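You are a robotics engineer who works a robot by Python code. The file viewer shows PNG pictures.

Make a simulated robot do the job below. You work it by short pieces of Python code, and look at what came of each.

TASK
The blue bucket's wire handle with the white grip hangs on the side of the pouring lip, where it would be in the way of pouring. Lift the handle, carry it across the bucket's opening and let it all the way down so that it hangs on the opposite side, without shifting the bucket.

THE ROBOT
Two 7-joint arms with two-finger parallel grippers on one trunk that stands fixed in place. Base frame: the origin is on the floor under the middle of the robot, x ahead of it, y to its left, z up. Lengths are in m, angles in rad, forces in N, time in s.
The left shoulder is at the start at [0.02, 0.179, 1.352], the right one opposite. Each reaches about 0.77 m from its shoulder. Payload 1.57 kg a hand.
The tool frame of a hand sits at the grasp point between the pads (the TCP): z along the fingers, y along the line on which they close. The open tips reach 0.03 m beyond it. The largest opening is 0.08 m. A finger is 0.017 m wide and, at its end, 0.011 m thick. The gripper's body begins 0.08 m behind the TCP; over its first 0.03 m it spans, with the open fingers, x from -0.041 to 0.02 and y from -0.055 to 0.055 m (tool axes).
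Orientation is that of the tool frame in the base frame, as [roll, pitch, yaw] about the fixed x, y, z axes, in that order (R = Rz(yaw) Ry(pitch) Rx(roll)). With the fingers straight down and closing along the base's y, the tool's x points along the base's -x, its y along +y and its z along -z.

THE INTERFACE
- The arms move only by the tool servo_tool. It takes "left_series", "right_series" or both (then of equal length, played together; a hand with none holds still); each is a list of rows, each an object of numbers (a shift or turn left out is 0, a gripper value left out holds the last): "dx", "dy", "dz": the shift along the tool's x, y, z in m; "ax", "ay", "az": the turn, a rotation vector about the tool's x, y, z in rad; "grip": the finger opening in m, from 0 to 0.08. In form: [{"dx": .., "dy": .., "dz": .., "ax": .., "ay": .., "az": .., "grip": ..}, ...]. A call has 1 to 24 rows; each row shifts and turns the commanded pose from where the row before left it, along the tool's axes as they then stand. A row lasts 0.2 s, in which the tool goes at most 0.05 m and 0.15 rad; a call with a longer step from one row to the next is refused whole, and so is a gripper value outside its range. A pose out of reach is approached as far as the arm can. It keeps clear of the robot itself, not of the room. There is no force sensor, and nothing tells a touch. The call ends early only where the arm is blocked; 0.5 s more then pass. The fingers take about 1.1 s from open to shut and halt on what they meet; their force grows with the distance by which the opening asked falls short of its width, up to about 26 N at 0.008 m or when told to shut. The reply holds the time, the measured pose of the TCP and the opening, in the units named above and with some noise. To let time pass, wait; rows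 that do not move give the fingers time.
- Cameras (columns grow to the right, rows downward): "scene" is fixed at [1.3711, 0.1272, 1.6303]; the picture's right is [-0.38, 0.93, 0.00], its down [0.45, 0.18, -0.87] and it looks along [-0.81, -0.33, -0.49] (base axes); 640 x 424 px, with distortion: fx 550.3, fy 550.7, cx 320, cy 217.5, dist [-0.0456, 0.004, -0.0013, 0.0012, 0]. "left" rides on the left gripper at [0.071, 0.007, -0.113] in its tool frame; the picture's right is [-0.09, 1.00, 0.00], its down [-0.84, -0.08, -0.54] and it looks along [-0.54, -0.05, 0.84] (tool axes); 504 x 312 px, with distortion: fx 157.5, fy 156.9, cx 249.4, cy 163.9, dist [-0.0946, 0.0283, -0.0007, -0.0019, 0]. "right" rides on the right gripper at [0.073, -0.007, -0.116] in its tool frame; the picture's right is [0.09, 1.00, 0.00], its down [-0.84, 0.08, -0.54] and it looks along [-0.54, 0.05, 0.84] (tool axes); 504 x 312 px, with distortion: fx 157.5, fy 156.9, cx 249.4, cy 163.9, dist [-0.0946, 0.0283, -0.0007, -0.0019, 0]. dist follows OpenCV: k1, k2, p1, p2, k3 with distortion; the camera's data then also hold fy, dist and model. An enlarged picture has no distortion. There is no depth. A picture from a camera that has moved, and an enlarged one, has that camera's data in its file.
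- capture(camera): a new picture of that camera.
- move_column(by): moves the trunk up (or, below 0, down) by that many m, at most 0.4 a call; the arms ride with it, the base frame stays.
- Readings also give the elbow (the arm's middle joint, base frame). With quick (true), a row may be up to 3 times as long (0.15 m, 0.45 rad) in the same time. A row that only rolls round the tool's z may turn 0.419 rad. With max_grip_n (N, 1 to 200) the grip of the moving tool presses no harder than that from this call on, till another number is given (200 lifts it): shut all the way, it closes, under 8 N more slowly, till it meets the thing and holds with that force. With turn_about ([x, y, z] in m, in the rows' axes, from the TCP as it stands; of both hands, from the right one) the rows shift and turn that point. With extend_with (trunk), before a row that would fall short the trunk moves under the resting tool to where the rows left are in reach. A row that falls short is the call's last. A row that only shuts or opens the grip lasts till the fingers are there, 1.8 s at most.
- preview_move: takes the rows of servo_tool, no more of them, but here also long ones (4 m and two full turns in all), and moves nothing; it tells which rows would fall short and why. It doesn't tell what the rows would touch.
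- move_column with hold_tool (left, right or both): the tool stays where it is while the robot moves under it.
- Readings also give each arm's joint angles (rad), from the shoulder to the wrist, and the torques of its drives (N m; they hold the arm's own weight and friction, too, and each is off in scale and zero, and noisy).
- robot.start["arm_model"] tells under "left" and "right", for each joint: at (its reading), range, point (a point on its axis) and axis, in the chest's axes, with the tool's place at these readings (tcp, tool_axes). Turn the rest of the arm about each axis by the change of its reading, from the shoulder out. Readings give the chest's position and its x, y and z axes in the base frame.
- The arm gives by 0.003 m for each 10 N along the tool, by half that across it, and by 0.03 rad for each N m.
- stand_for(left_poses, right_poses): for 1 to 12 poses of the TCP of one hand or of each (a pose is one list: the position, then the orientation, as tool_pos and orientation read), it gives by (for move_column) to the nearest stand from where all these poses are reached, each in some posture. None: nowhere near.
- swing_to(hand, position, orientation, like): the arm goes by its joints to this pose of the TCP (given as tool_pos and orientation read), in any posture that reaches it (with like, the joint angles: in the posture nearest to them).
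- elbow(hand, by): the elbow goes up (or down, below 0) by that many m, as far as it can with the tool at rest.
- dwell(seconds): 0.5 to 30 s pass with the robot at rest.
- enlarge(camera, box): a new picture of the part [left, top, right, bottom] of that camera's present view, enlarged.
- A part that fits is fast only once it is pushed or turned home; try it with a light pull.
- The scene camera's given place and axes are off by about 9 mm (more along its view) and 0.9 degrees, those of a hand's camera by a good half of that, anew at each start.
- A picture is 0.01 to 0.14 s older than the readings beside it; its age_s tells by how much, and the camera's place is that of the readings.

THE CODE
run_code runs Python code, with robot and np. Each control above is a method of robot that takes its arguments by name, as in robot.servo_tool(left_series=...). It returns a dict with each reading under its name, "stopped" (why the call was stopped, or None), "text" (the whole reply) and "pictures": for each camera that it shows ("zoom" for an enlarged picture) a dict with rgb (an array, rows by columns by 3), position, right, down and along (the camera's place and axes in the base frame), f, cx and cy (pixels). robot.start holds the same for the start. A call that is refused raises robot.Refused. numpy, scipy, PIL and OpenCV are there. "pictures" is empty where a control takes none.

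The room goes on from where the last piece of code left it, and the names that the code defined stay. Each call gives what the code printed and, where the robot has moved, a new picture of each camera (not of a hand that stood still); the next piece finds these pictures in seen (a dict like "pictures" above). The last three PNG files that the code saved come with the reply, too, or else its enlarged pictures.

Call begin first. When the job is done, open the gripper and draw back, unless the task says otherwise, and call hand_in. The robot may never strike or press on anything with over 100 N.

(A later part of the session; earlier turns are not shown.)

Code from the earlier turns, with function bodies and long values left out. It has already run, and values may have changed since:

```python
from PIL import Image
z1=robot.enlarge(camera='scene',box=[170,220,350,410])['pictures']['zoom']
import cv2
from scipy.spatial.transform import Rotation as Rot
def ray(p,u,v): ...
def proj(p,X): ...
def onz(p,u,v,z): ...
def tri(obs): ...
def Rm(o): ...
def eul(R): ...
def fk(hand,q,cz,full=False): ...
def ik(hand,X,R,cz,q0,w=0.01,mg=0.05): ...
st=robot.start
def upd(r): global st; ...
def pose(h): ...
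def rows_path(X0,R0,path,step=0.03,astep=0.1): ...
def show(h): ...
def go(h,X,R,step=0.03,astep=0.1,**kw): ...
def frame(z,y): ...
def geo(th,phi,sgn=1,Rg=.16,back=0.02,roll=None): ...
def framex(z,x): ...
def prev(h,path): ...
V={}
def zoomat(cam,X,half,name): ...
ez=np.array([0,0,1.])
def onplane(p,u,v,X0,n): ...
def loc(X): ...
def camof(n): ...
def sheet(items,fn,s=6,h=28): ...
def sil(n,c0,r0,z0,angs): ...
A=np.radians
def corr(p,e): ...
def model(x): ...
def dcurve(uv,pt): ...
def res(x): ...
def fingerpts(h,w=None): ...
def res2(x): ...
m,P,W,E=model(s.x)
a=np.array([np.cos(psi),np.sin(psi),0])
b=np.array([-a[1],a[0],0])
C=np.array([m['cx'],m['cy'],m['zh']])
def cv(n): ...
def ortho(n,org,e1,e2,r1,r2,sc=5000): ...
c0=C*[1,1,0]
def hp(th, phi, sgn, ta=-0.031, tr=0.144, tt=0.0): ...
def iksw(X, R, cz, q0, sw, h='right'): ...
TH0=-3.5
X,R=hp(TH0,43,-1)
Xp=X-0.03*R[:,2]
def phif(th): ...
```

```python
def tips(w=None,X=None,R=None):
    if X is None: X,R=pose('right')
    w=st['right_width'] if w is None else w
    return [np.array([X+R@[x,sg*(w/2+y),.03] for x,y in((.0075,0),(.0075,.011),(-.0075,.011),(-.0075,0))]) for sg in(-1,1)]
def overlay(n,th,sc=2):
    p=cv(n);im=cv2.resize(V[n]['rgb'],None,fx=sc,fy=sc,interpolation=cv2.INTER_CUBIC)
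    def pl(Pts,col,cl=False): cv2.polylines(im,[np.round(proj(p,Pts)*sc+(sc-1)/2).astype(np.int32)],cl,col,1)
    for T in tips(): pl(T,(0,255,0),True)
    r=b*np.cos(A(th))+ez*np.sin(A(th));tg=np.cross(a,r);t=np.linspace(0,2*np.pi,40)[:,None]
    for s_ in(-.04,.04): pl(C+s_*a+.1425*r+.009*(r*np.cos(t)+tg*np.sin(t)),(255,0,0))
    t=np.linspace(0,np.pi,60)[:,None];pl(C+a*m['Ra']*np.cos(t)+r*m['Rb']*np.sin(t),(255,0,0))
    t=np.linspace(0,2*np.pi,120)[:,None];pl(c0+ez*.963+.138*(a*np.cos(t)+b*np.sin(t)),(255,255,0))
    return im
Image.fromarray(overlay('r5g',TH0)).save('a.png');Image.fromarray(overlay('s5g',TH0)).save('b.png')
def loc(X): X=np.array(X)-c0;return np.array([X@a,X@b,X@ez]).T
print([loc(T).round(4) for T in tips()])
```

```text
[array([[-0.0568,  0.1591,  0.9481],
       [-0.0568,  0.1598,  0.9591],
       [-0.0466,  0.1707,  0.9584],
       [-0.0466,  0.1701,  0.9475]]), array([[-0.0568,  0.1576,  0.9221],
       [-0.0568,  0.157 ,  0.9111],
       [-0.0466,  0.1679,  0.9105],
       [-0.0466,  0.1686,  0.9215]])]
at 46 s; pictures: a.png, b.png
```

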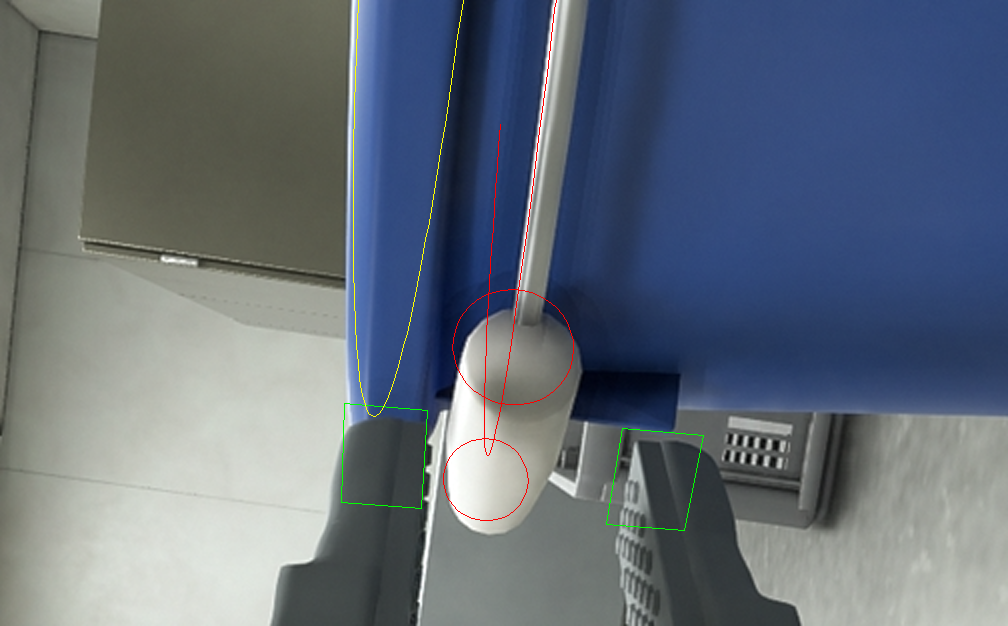

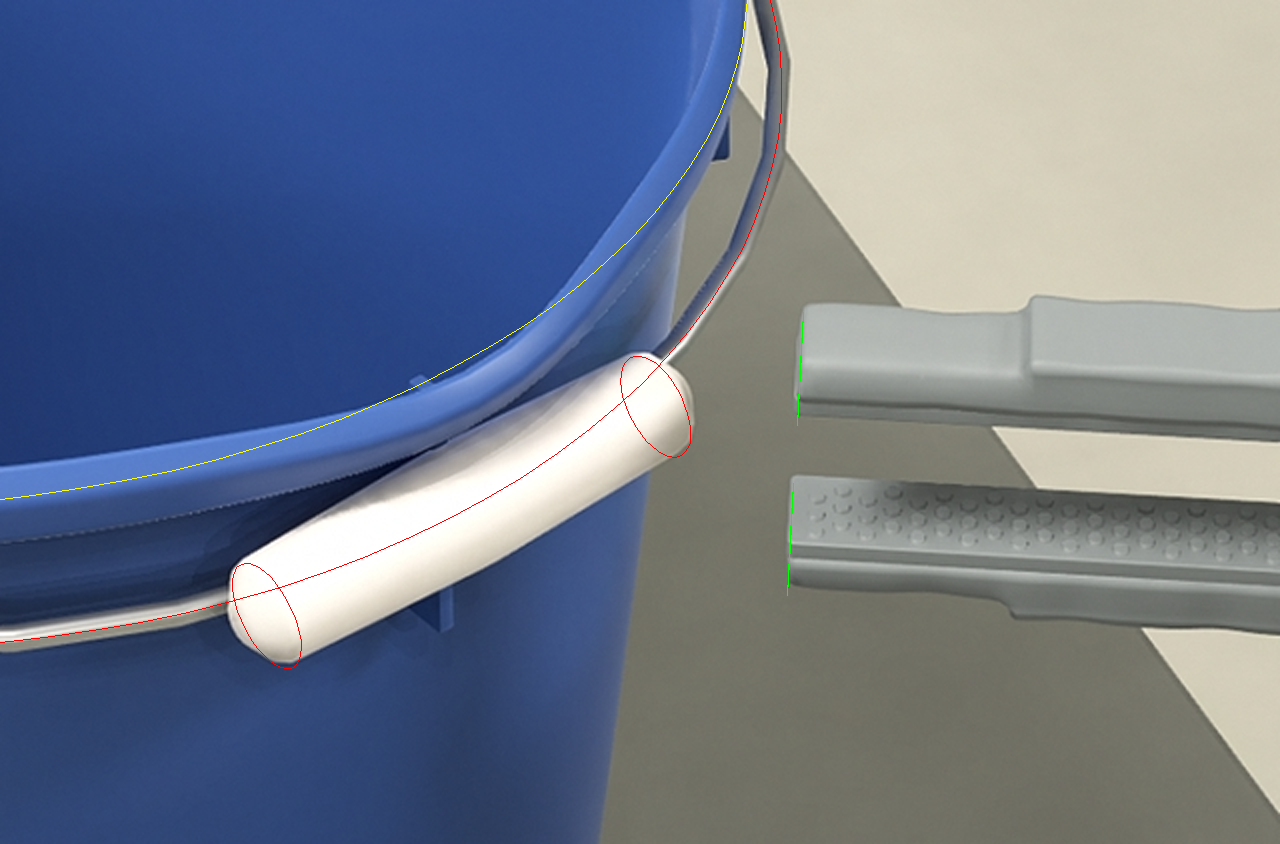

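```python
REF=V['s5g']
upd(robot.servo_tool(right_series=[dict(grip=0.030)]))
X,R=hp(TH0,43,-1);go('right',X-0.012*R[:,2],R,step=.006);go('right',X-0.002*R[:,2],R,step=.003)
def look(tag,th,sc=True):
    r=b*np.cos(A(th))+ez*np.sin(A(th))
    zoomat('right',C-.035*a+.1425*r,62,'r'+tag);zoomat('scene',C-.035*a+.1425*b,53,'s'+tag)
    print([loc(T).round(4)[[0,3]].tolist() for T in tips()])
look('6',TH0)
```

```text
err [-0.0001 -0.0004  0.0008] [-0.     0.007  0.001]
right [0.5766, -0.1604, 0.9365] [-1.531, -0.051, -2.813] w 0.03 q [1.025, -0.278, -0.497, 0.606, -1.333, -1.747, -0.115] el [0.2693, -0.0878, 0.9395] cz 1.062 stop None
err [ 0.0002 -0.0013  0.0003] [ 0.003 -0.002  0.001]
right [0.5801, -0.1707, 0.9364] [-1.531, -0.042, -2.813] w 0.03 q [1.026, -0.258, -0.494, 0.613, -1.328, -1.731, -0.11] el [0.2687, -0.0914, 0.9378] cz 1.062 stop None
[[[-0.0368, 0.1394, 0.9529], [-0.0266, 0.1504, 0.9523]], [[-0.0368, 0.1377, 0.9229], [-0.0266, 0.1487, 0.9223]]]
at 48 s; pictures: scene, right, 093_zoom.png, 095_zoom.png
```

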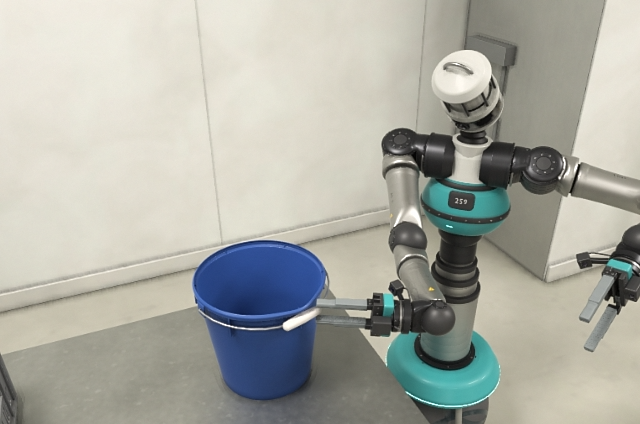

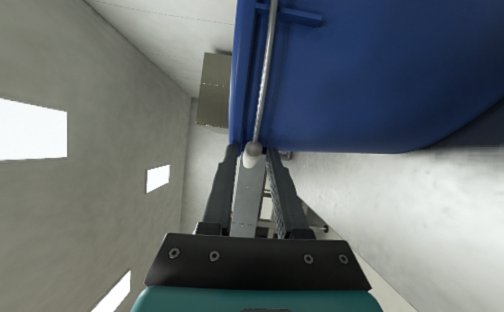

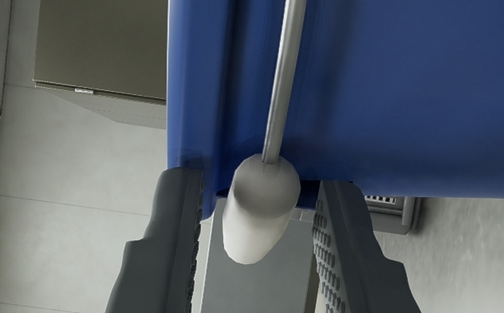

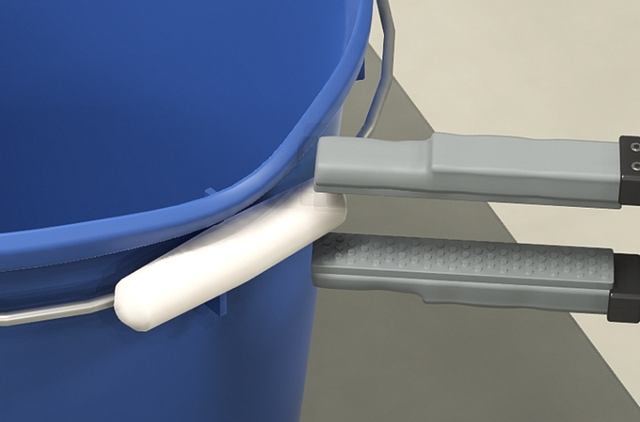

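```python
upd(robot.servo_tool(right_series=[dict(grip=0.024)]))
cur=dict(th=TH0,phi=43,ta=-.0317,tr=.1443,tt=0.)
def hpc(c): return hp(c['th'],c['phi'],-1,c['ta'],c['tr'],c['tt'])
def arc(n,fix=False,**kw):
    global cur
    new=dict(cur);new.update(kw)
    path=[hpc({k:cur[k]+(new[k]-cur[k])*i/n for k in cur}) for i in range(1,n+1)]
    X0,R0=pose('right') if fix else hpc(cur)
    rows=rows_path(X0,R0,path,.04,.14)
    pv=robot.preview_move(right_series=rows)['text']
    if 'every row' not in pv: print('PREVIEW',pv);return False
    upd(robot.servo_tool(right_series=rows));cur=new
    X,R=hpc(cur);x,r=pose('right');print('th',cur['th'],'err abz',(loc(x)-loc(X)).round(4),Rot.from_matrix(r@R.T).as_rotvec().round(3));show('right')
    return not st['stopped']
def shift(n,box):
    x0,y0,x1,y1=box;g=lambda p:cv2.cvtColor(p['rgb'],cv2.COLOR_RGB2GRAY).astype(np.float32)
    t=g(REF)[y0:y1,x0:x1];im=g(V[n]);rr=cv2.matchTemplate(im,t,cv2.TM_CCOEFF_NORMED);_,mx,_,l=cv2.minMaxLoc(rr);return l[0]-x0,l[1]-y0,round(mx,2)
arc(8,th=4);look('7',4);print('bucket px shift',shift('s7',(190,292,240,325)),shift('s7',(320,15,372,85)))
```

```text
th 4 err abz [-0.0001  0.0019 -0.0008] [-0.007 -0.003 -0.   ]
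right [0.5809, -0.1691, 0.957] [-1.611, 0.052, -2.814] w 0.024 q [1.037, -0.257, -0.452, 0.731, -1.293, -1.745, -0.134] el [0.2729, -0.0942, 0.9408] cz 1.062 stop None
[[[-0.037, 0.1396, 0.9674], [-0.0267, 0.1505, 0.9682]], [[-0.0368, 0.1411, 0.9434], [-0.0266, 0.1521, 0.9442]]]
bucket px shift (28, -52, 0.98) (0, 0, 0.94)
at 51 s; pictures: scene, right, 101_zoom.png, 103_zoom.png
```

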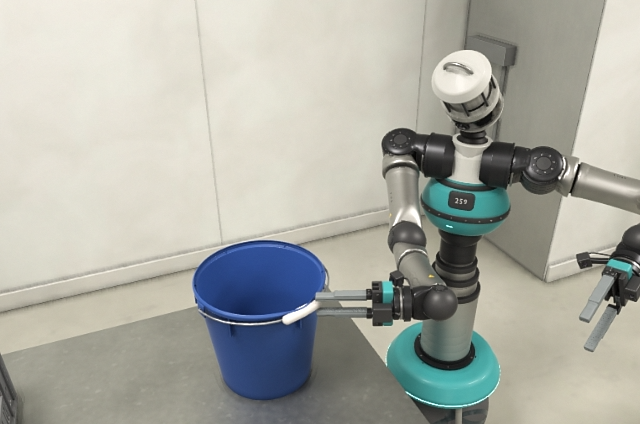

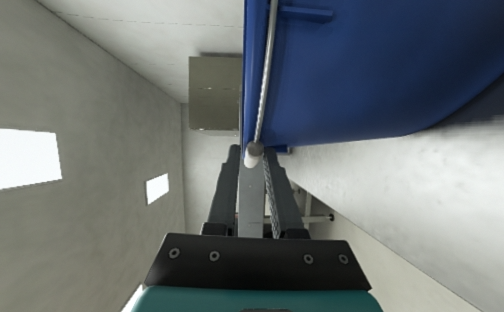

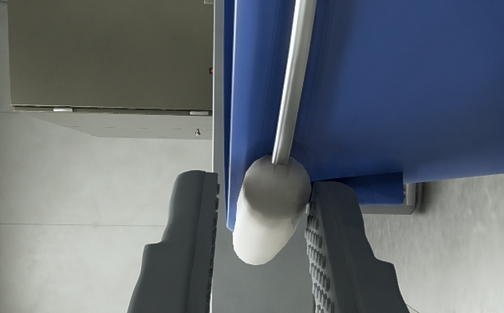

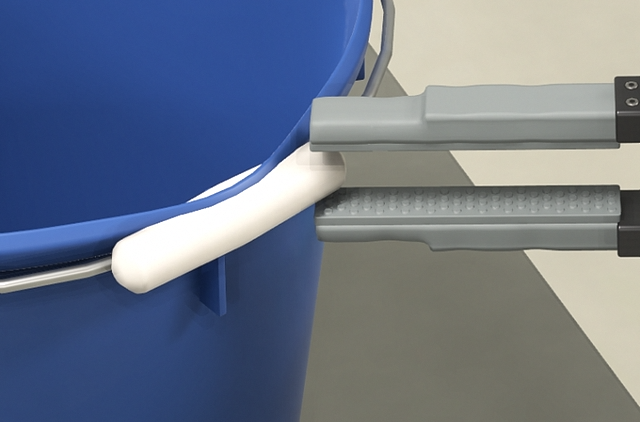

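```python
arc(8,th=12);look('8',12);print('bucket px shift',shift('s8',(195,303,240,330)),shift('s8',(320,15,368,60)))
Image.fromarray(V['s8']['rgb']).save('a.png')
if abs(np.array(shift('s8',(320,15,368,60))[:2])).max()<4:
    arc(10,th=26,phi=41);look('9',26);print('bucket px shift',shift('s9',(195,303,240,330)))
    Image.fromarray(V['s9']['rgb']).save('b.png');Image.fromarray(V['r9']['rgb']).save('c.png')
```

```text
th 12 err abz [-0.0001  0.0019 -0.0001] [-0.001 -0.003  0.001]
right [0.5794, -0.1719, 0.9804] [-1.713, 0.155, -2.823] w 0.0239 q [1.054, -0.255, -0.4, 0.86, -1.25, -1.763, -0.162] el [0.2763, -0.0961, 0.9458] cz 1.062 stop None
[[[-0.0369, 0.1352, 0.9867], [-0.0267, 0.146, 0.989]], [[-0.0368, 0.1402, 0.9634], [-0.0266, 0.1509, 0.9657]]]
bucket px shift (-54, -70, 0.82) (-24, 231, 0.8)
at 53 s; pictures: scene, right, a.png
```

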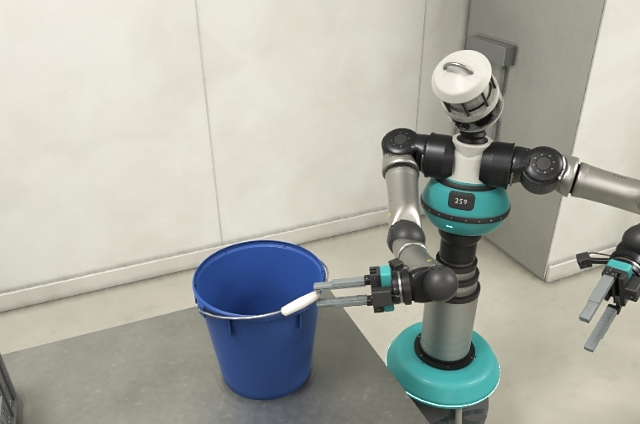

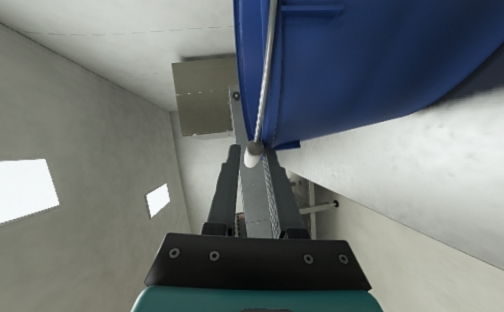

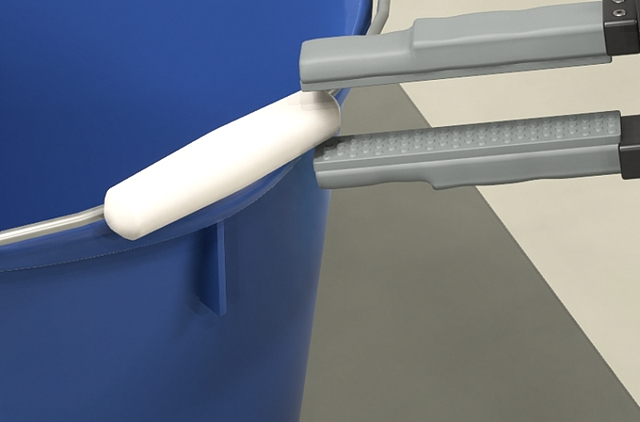

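```python
def foot():
    p=robot.enlarge(camera='scene',box=[170,220,350,410])['pictures']['zoom'];V['foot']=p
    def mk(p):
        im=p['rgb'].astype(float);return ((im[...,2]-im[...,0])/(im.sum(2)+30))>.1
    m0,m1=mk(z1),mk(p);o=[]
    for v in(280,340): 
        i0,i1=np.where(m0[v,150:500])[0],np.where(m1[v,150:500])[0];o+=[int(i1[0]-i0[0]),int(i1[-1]-i0[-1])]
    for u in(290,370): o.append(int(np.where(m1[:,u])[0][-1]-np.where(m0[:,u])[0][-1]))
    print('bucket outline shift px (about 1 mm each)',o)
arc(10,th=28,phi=39);zoomat('right',pose('right')[0]+.03*pose('right')[1][:,2],62,'r9');foot()
```

```text
th 28 err abz [-0.0007  0.002   0.0017] [ 0.    -0.003 -0.004]
right [0.5696, -0.1859, 1.0246] [-1.893, 0.376, -2.808] w 0.0239 q [1.033, -0.213, -0.33, 1.218, -1.127, -1.784, -0.25] el [0.2748, -0.1087, 0.9394] cz 1.0617 stop None
bucket outline shift px (about 1 mm each) [0, -1, 0, 0, -1, 0]
at 55 s; pictures: scene, right, 115_zoom.png, 116_zoom.png
```

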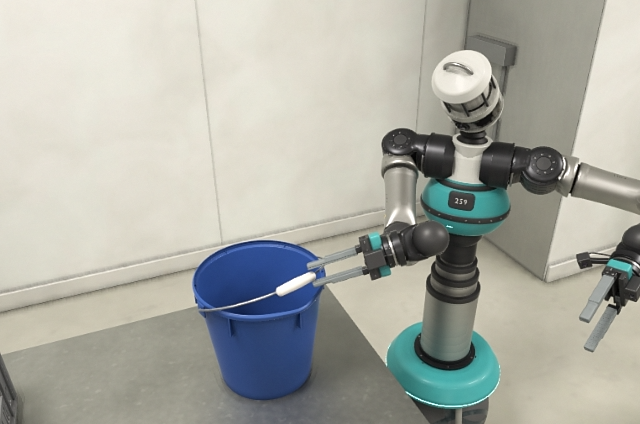

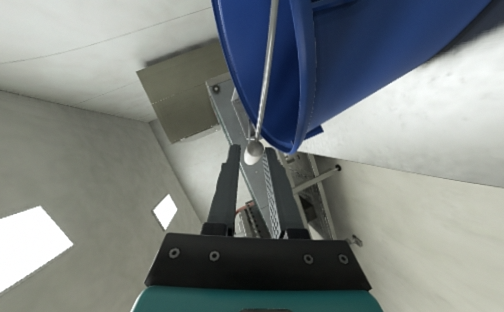

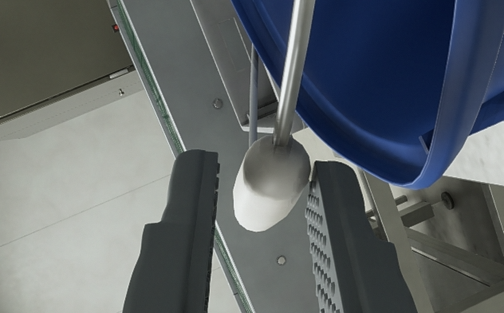

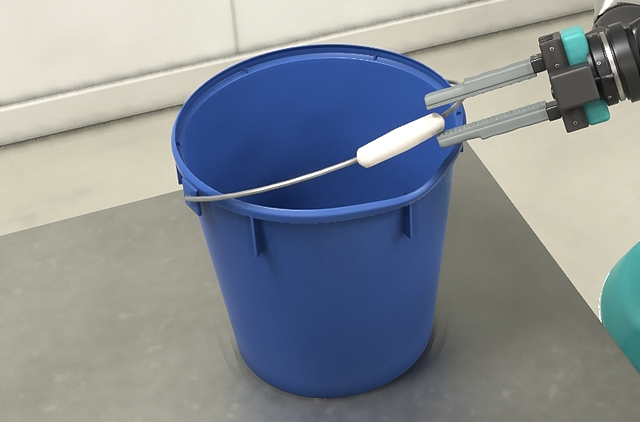

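```python
arc(8,th=32,phi=37,ta=-.02,tr=.131)
arc(10,th=48,phi=25,ta=0.0,tr=.131)
def lk(tag): zoomat('right',pose('right')[0]+.02*pose('right')[1][:,2],62,'r'+tag);foot()
lk('10')
```

```text
th 32 err abz [-0.0002  0.0014  0.0019] [-0.005  0.    -0.   ]
right [0.5712, -0.2075, 1.0272] [-1.926, 0.435, -2.787] w 0.0239 q [1.0, -0.173, -0.291, 1.323, -1.079, -1.738, -0.267] el [0.2729, -0.1229, 0.9319] cz 1.0617 stop None
th 48 err abz [-0.0016  0.0007  0.0004] [-0.003 -0.004  0.001]
right [0.5701, -0.2421, 1.0534] [-2.003, 0.741, -2.666] w 0.0239 q [0.918, -0.106, -0.162, 1.651, -0.871, -1.587, -0.283] el [0.267, -0.143, 0.9058] cz 1.0617 stop None
bucket outline shift px (about 1 mm each) [-1, -2, -1, -1, 0, 0]
at 60 s; pictures: scene, right, 123_zoom.png, 124_zoom.png
```

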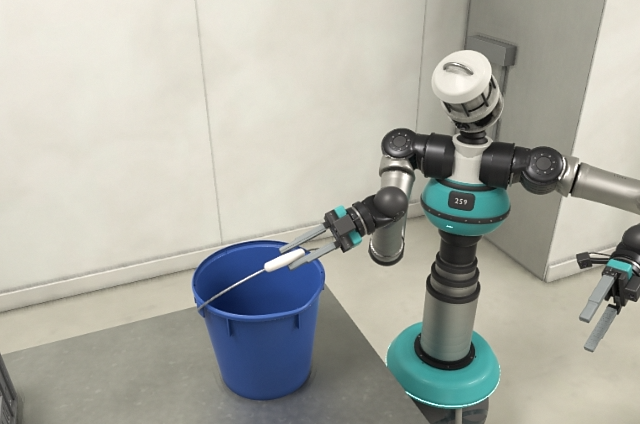

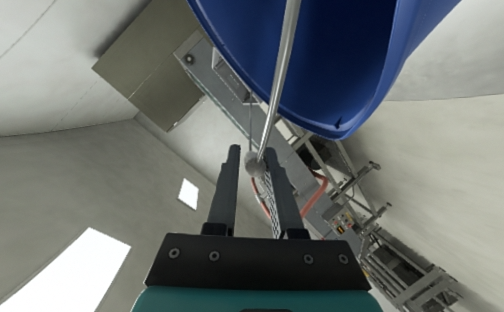

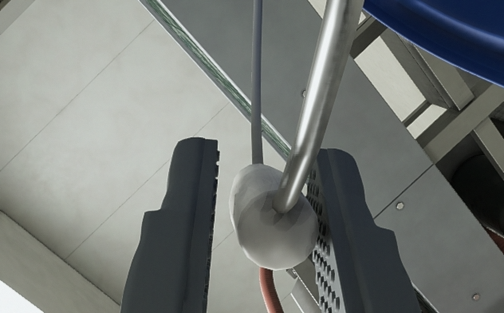

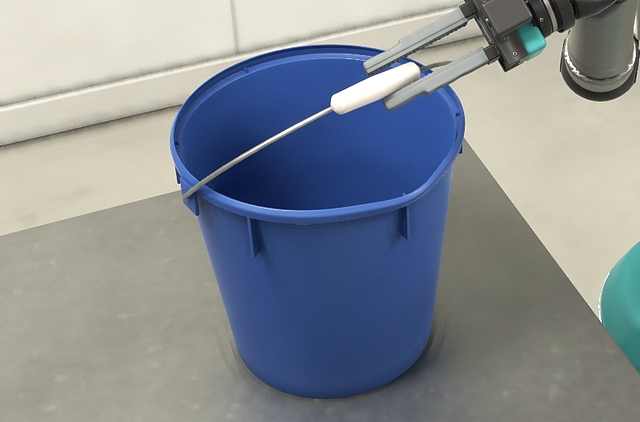

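```python
arc(14,th=78,tr=.132);lk('11')
```

```text
th 78 err abz [-0.0004  0.0019  0.0009] [ 0.001 -0.002  0.003]
right [0.5406, -0.2998, 1.0887] [-2.679, 1.092, 3.069] w 0.0239 q [0.998, -0.127, 0.154, 1.874, -0.637, -1.658, -0.227] el [0.2797, -0.1457, 0.9272] cz 1.0617 stop None
bucket outline shift px (about 1 mm each) [-1, -2, -1, -1, 0, 0]
at 63 s; pictures: scene, right, 129_zoom.png, 130_zoom.png
```

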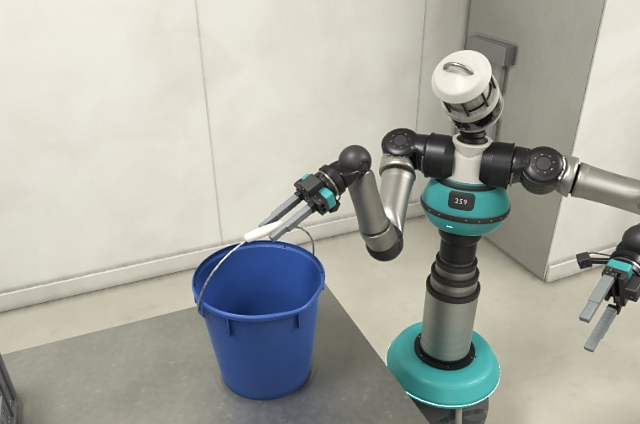

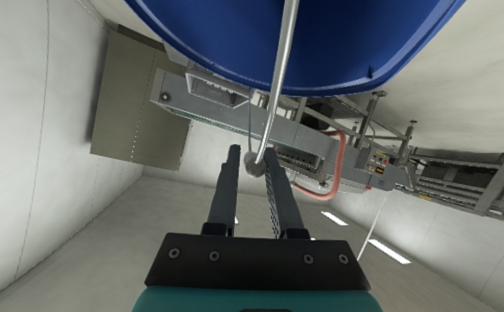

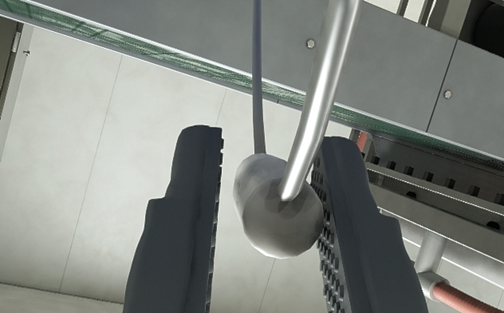

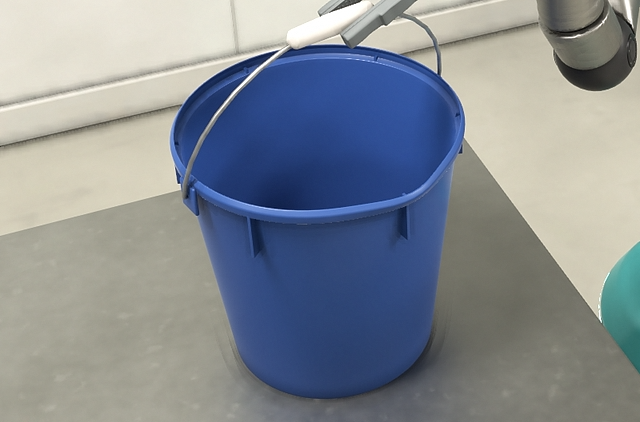

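```python
arc(16,th=110);lk('12')
prev('right',[hp(t,np.interp(t,[110,155],[25,50]),-1) for t in range(120,200,10)])
```

```text
th 110 err abz [-0.001   0.0012  0.0015] [ 0.    -0.003  0.01 ]
right [0.5021, -0.3703, 1.0837] [2.426, 1.02, 2.023] w 0.0239 q [1.068, -0.12, 0.576, 2.04, -0.309, -1.733, -0.152] el [0.2856, -0.1599, 0.9431] cz 1.0617 stop None
bucket outline shift px (about 1 mm each) [-1, -2, -2, -1, 0, 0]
8 every row is in reach
at 66 s; pictures: scene, right, 135_zoom.png, 136_zoom.png
```

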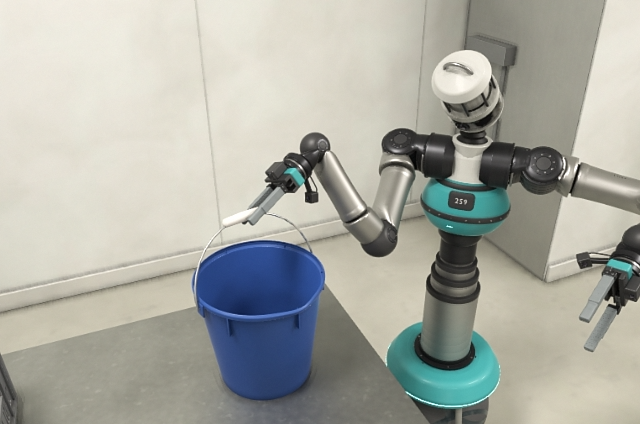

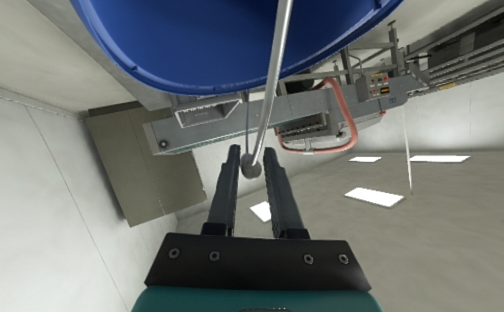

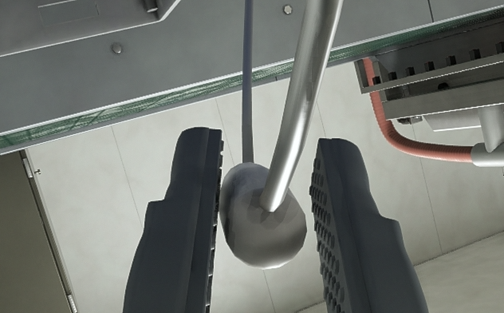

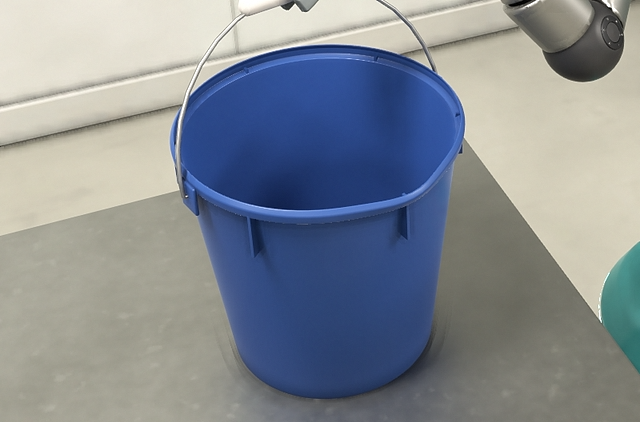

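```python
arc(14,th=126,phi=33,ta=-.026,tr=.137) and arc(12,th=148,phi=43,ta=-.030,tr=.141);lk('13')
Image.fromarray(overlay('r13',148)).save('a.png');Image.fromarray(V['foot']['rgb']).save('b.png')
```

```text
th 126 err abz [-0.0028  0.0028 -0.    ] [ 0.001 -0.004  0.004]
right [0.461, -0.3926, 1.0703] [2.208, 0.746, 1.914] w 0.0239 q [1.18, -0.056, 0.817, 2.075, -0.176, -1.993, -0.127] el [0.2957, -0.184, 0.9674] cz 1.0617 stop None
th 148 err abz [-0.0012  0.0019  0.0016] [-0.004 -0.003 -0.001]
right [0.4392, -0.435, 1.0334] [1.972, 0.403, 1.91] w 0.0239 q [1.775, -0.007, 1.571, 1.908, -0.635, -2.004, -0.693] el [0.3061, -0.2068, 1.1181] cz 1.0615 stop None
bucket outline shift px (about 1 mm each) [-1, -2, -1, -1, 0, 0]
at 72 s; pictures: scene, right, a.png, b.png
```

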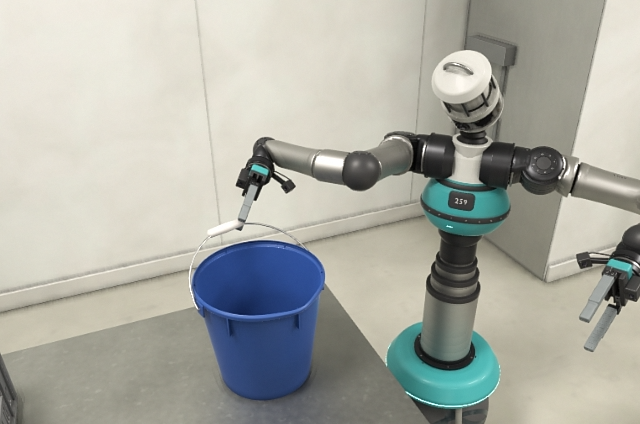

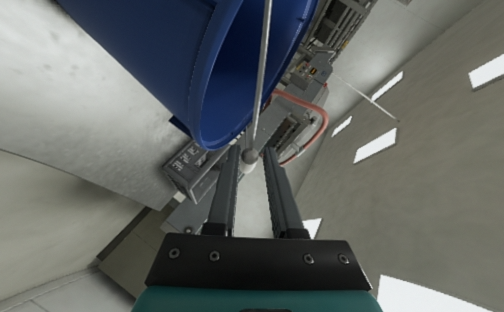

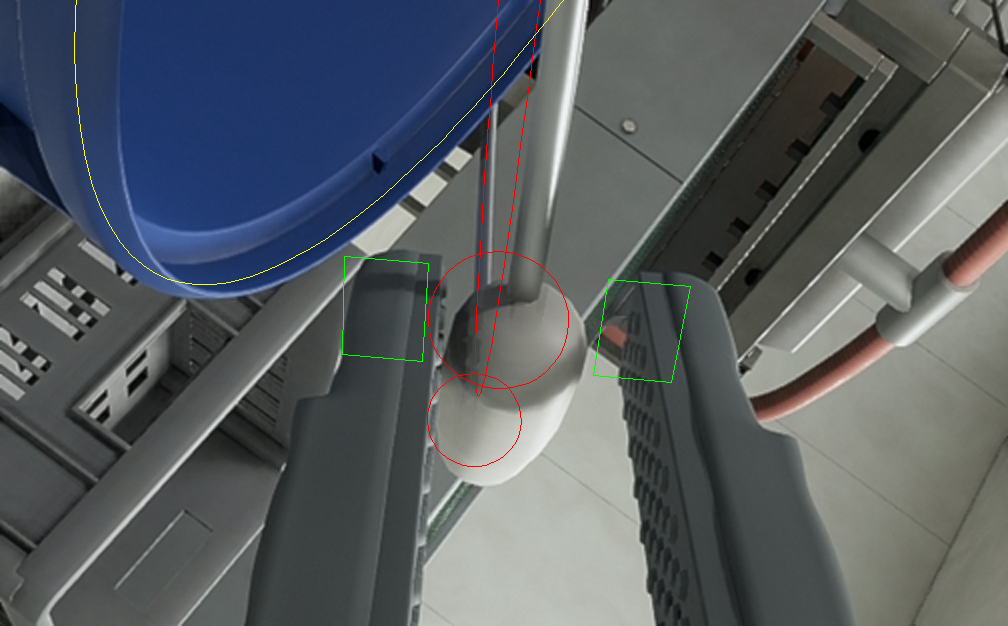

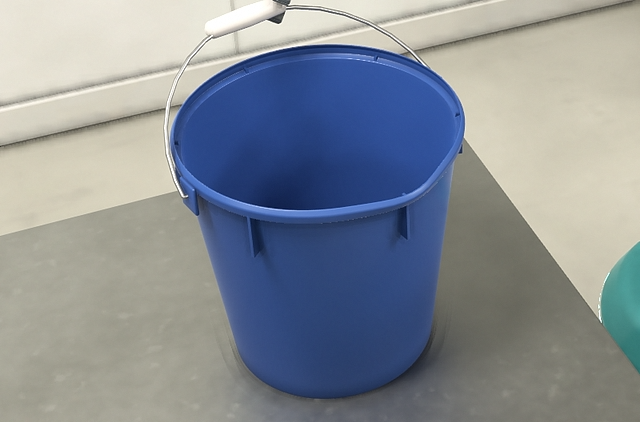

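```python
arc(10,th=160,ta=-.031,tr=.146);lk('14')
zoomat('scene',pose('right')[0]+.03*pose('right')[1][:,2],53,'s14')
print([loc(T).round(4)[[0,3]].tolist() for T in tips()])
```

```text
th 160 err abz [-0.001   0.0027  0.0008] [-0.001 -0.004  0.001]
right [0.4297, -0.4511, 1.004] [1.811, 0.255, 1.861] w 0.0239 q [1.868, 0.148, 1.813, 1.855, -0.674, -2.012, -0.785] el [0.295, -0.2465, 1.1403] cz 1.0621 stop None
bucket outline shift px (about 1 mm each) [-1, -2, -1, -1, 0, 0]
[[[-0.037, -0.1334, 0.984], [-0.0268, -0.1437, 0.9878]], [[-0.0371, -0.1252, 1.0064], [-0.0269, -0.1355, 1.0102]]]
at 74 s; pictures: scene, right, 150_zoom.png, 151_zoom.png, 153_zoom.png
```

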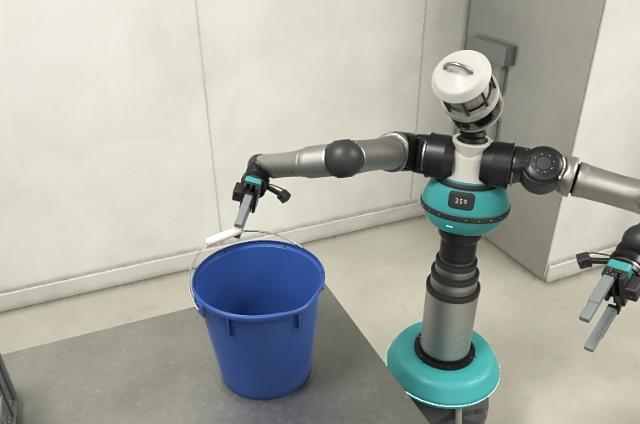

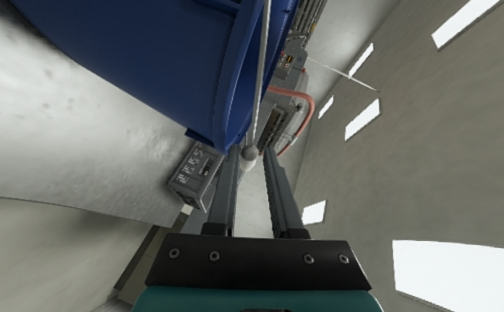

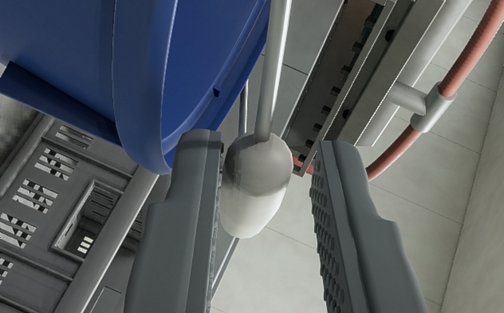

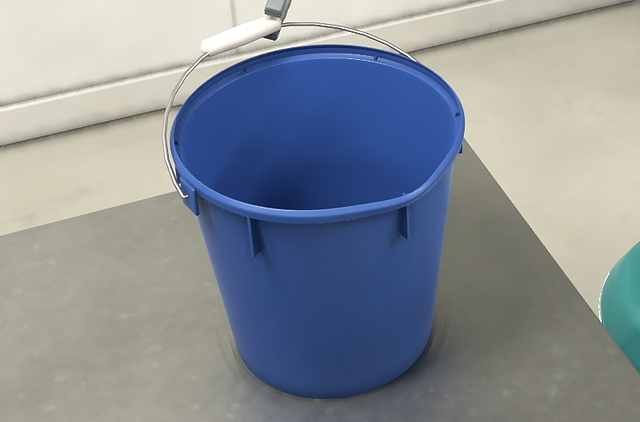

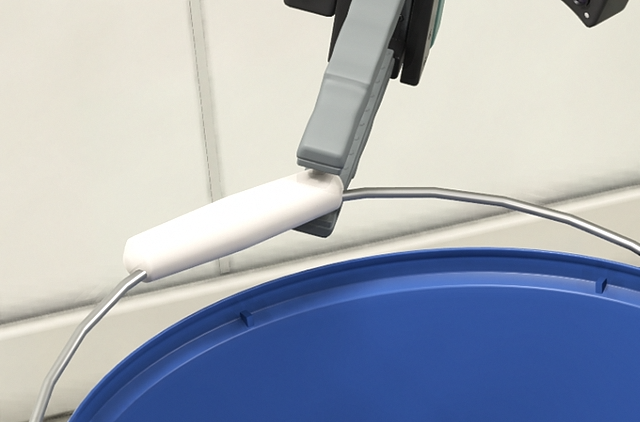

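```python
arc(5,th=162,tr=.149);arc(8,th=171);lk('15')
zoomat('scene',pose('right')[0]+.03*pose('right')[1][:,2],53,'s15')
print([loc(T).round(4)[[0,3]].tolist() for T in tips()])
```

```text
th 162 err abz [-0.0015  0.0035  0.0002] [-0.004  0.001 -0.002]
right [0.4274, -0.4543, 0.9988] [1.791, 0.232, 1.853] w 0.0239 q [1.984, 0.215, 1.918, 1.84, -0.803, -1.93, -0.895] el [0.2757, -0.2683, 1.1669] cz 1.0624 stop None
th 171 err abz [-0.0017  0.0021  0.0011] [-0.003 -0.008  0.005]
right [0.4236, -0.4609, 0.9739] [1.671, 0.12, 1.84] w 0.0239 q [2.142, 0.44, 2.166, 1.778, -0.981, -1.808, -1.045] el [0.2436, -0.3274, 1.1874] cz 1.0623 stop None
bucket outline shift px (about 1 mm each) [-1, -1, -1, -1, 0, 0]
[[[-0.0378, -0.1414, 0.9582], [-0.0275, -0.1522, 0.96]], [[-0.038, -0.1377, 0.9818], [-0.0278, -0.1485, 0.9836]]]
at 78 s; pictures: scene, right, 160_zoom.png, 161_zoom.png, 163_zoom.png
```

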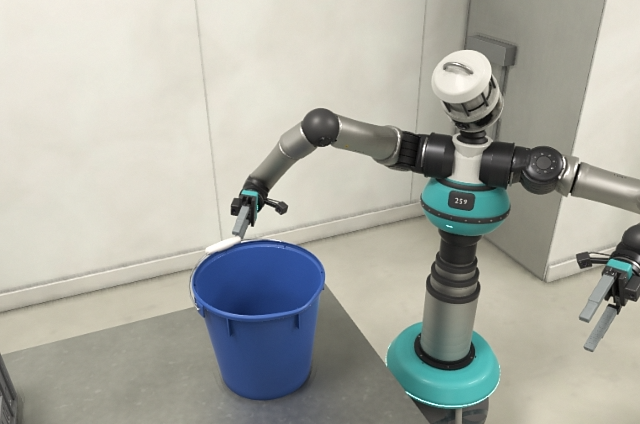

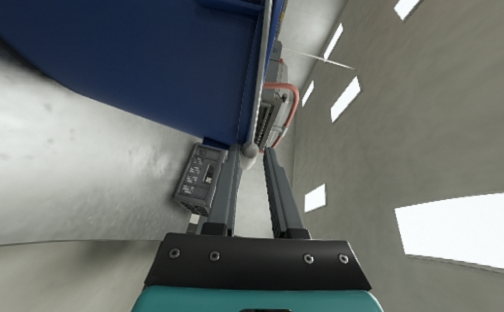

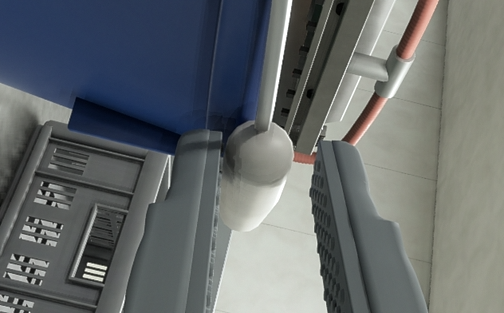

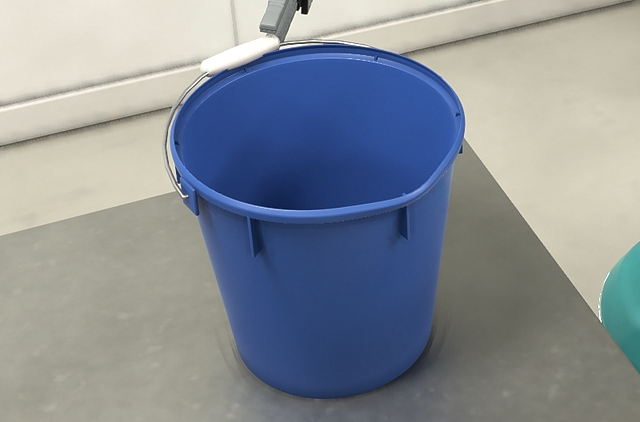

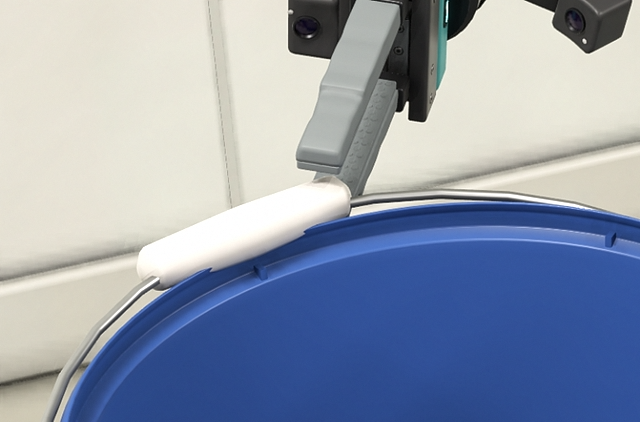

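```python
arc(12,th=183.5,tr=.1485);lk('16')
print([loc(T).round(4)[[0,3]].tolist() for T in tips()])
```

```text
th 183.5 err abz [-0.0014  0.0021  0.0005] [ 0.001 -0.006  0.002]
right [0.4233, -0.4622, 0.9365] [1.523, -0.044, 1.833] w 0.0241 q [2.028, 0.595, 2.354, 1.689, -0.944, -1.876, -1.018] el [0.2334, -0.3581, 1.1471] cz 1.0622 stop None
bucket outline shift px (about 1 mm each) [-1, -2, -1, -1, 0, 0]
[[[-0.0375, -0.1398, 0.9262], [-0.0272, -0.1507, 0.9256]], [[-0.0376, -0.1414, 0.9503], [-0.0273, -0.1523, 0.9496]]]
at 81 s; pictures: scene, right, 168_zoom.png, 169_zoom.png
```

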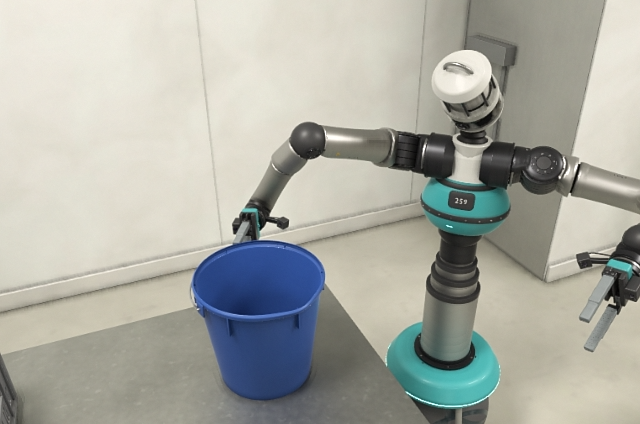

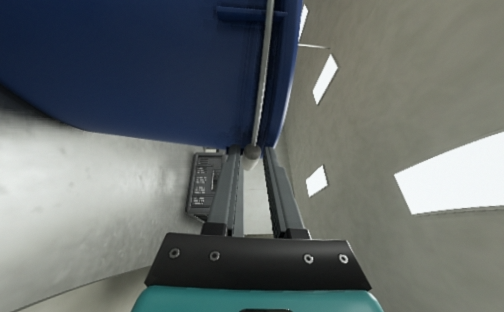

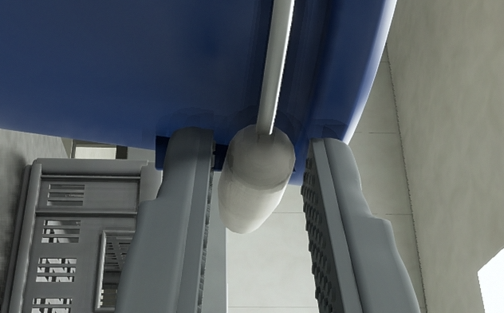

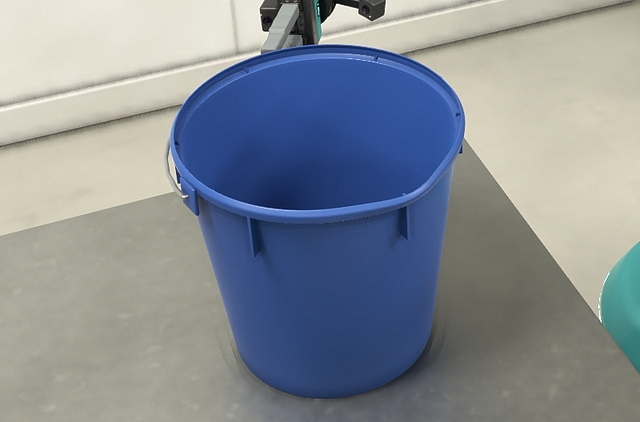

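```python
upd(robot.servo_tool(right_series=[dict(grip=g) for g in(.028,.032,.036,.040,.044)]))
upd(robot.dwell(seconds=1.5));lk('17')
```

```text
bucket outline shift px (about 1 mm each) [-1, -2, -1, -1, 0, 0]
at 83 s; pictures: scene, right, 174_zoom.png, 175_zoom.png
```

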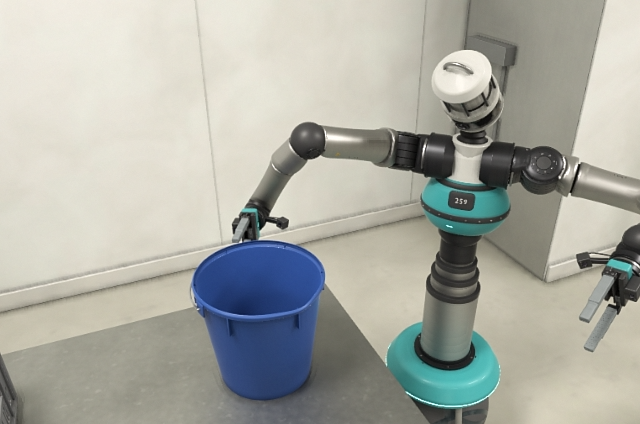

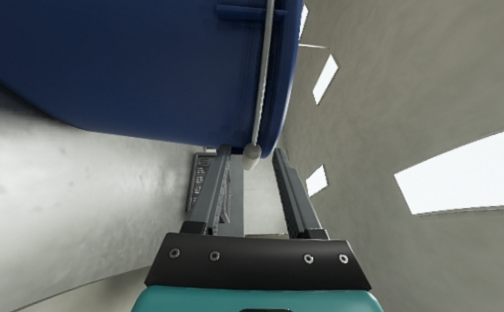

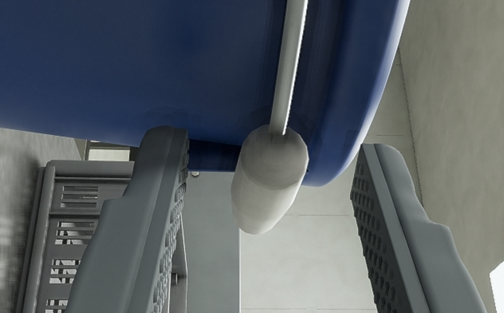

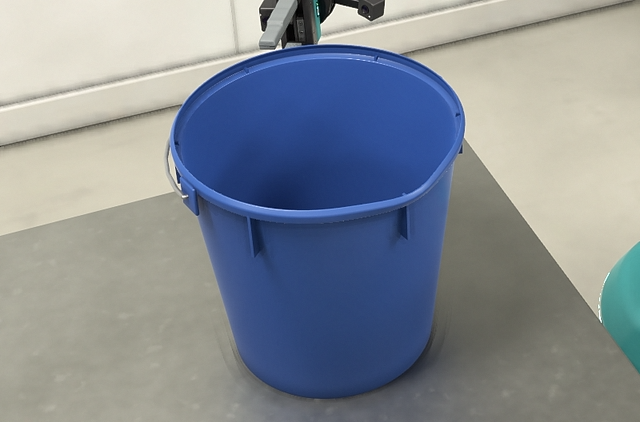

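```python
X,R=pose('right');go('right',X-0.05*R[:,2],R,step=.008)
upd(robot.servo_tool(right_series=[dict(grip=.08)]))
zoomat('right',C-.1425*b,70,'r18')
Image.fromarray(overlay('r18',183.5)).save('a.png')
X,R=pose('right');X1=X-0.04*R[:,2]-0.04*a+[0,0,.02];X2=X1+[-.02,0,.16];R2=framex(R[:,2]+[.3,-.3,-.55],R[:,0])
prev('right',[(X1,R),(X2,R2)])
```

```text
err [-0.0003  0.0002  0.0016] [0. 0. 0.]
right [0.3751, -0.4752, 0.9349] [1.523, -0.044, 1.833] w 0.0444 q [2.182, 0.759, 2.302, 1.737, -1.169, -1.854, -1.133] el [0.1931, -0.3954, 1.1603] cz 1.0615 stop None
4 every row is in reach
at 86 s; pictures: scene, right, a.png
```

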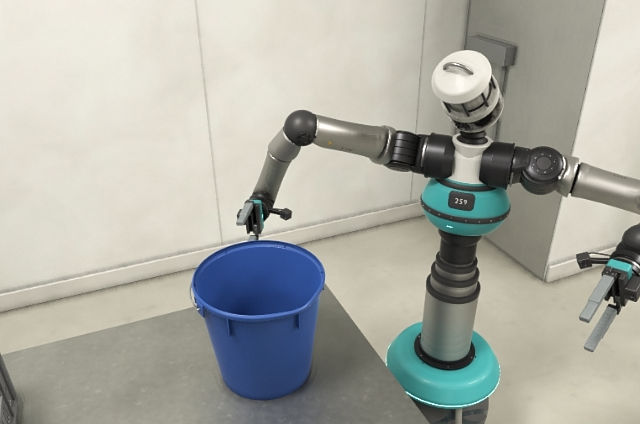

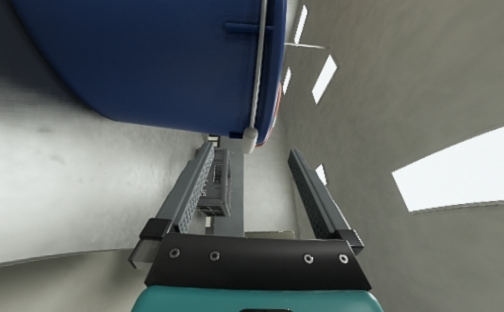

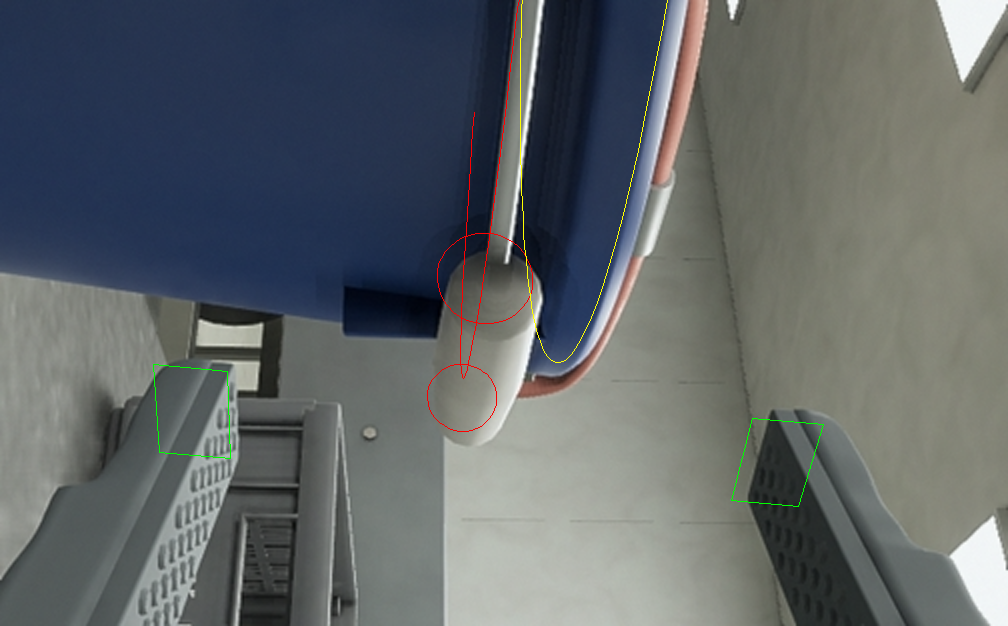

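```python
go('right',X1,R);go('right',X2,R2)
upd(robot.dwell(seconds=2));foot();zoomat('right',C-.08*b,130,'r19')
```

```text
err [ 0.0009 -0.0003 -0.0006] [-0.001  0.004 -0.001]
right [0.3021, -0.4669, 0.9523] [1.527, -0.044, 1.832] w 0.08 q [2.546, 0.883, 2.044, 1.911, -1.471, -1.808, -1.285] el [0.1236, -0.417, 1.1916] cz 1.0625 stop None
err [ 0.0005  0.0018 -0.0005] [-0.    -0.     0.005]
right [0.2817, -0.4648, 1.1124] [1.949, 0.065, 1.567] w 0.08 q [2.651, 0.084, 1.562, 2.159, -1.47, -1.625, -0.724] el [0.1533, -0.2313, 1.3202] cz 1.0615 stop None
bucket outline shift px (about 1 mm each) [-1, -2, -1, -1, 0, 0]
at 91 s; pictures: scene, right, 186_zoom.png, 188_zoom.png
```

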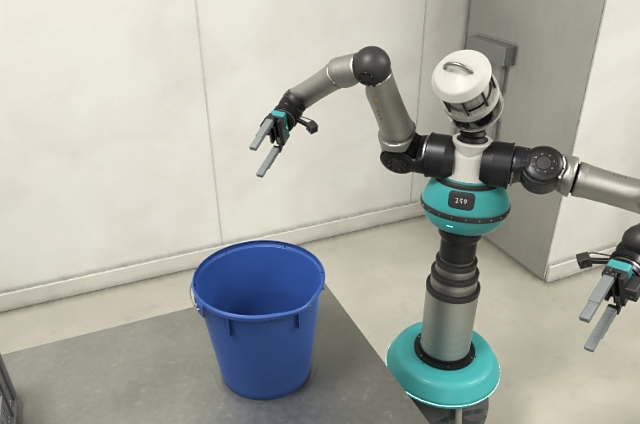

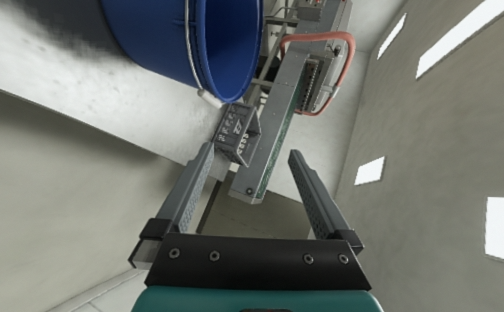

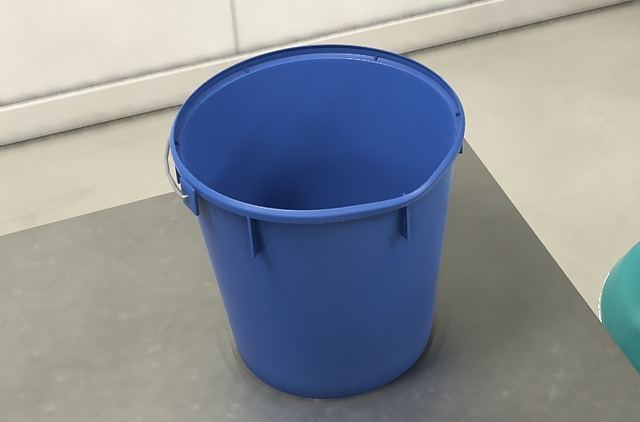

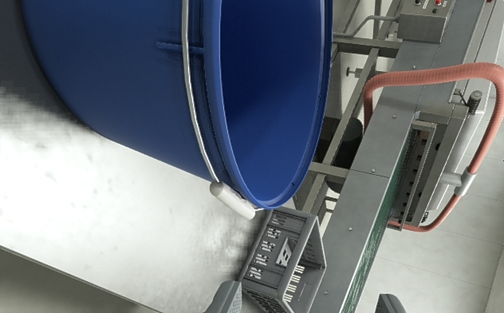

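Request:
hand_in()

```text
Handed in.
```

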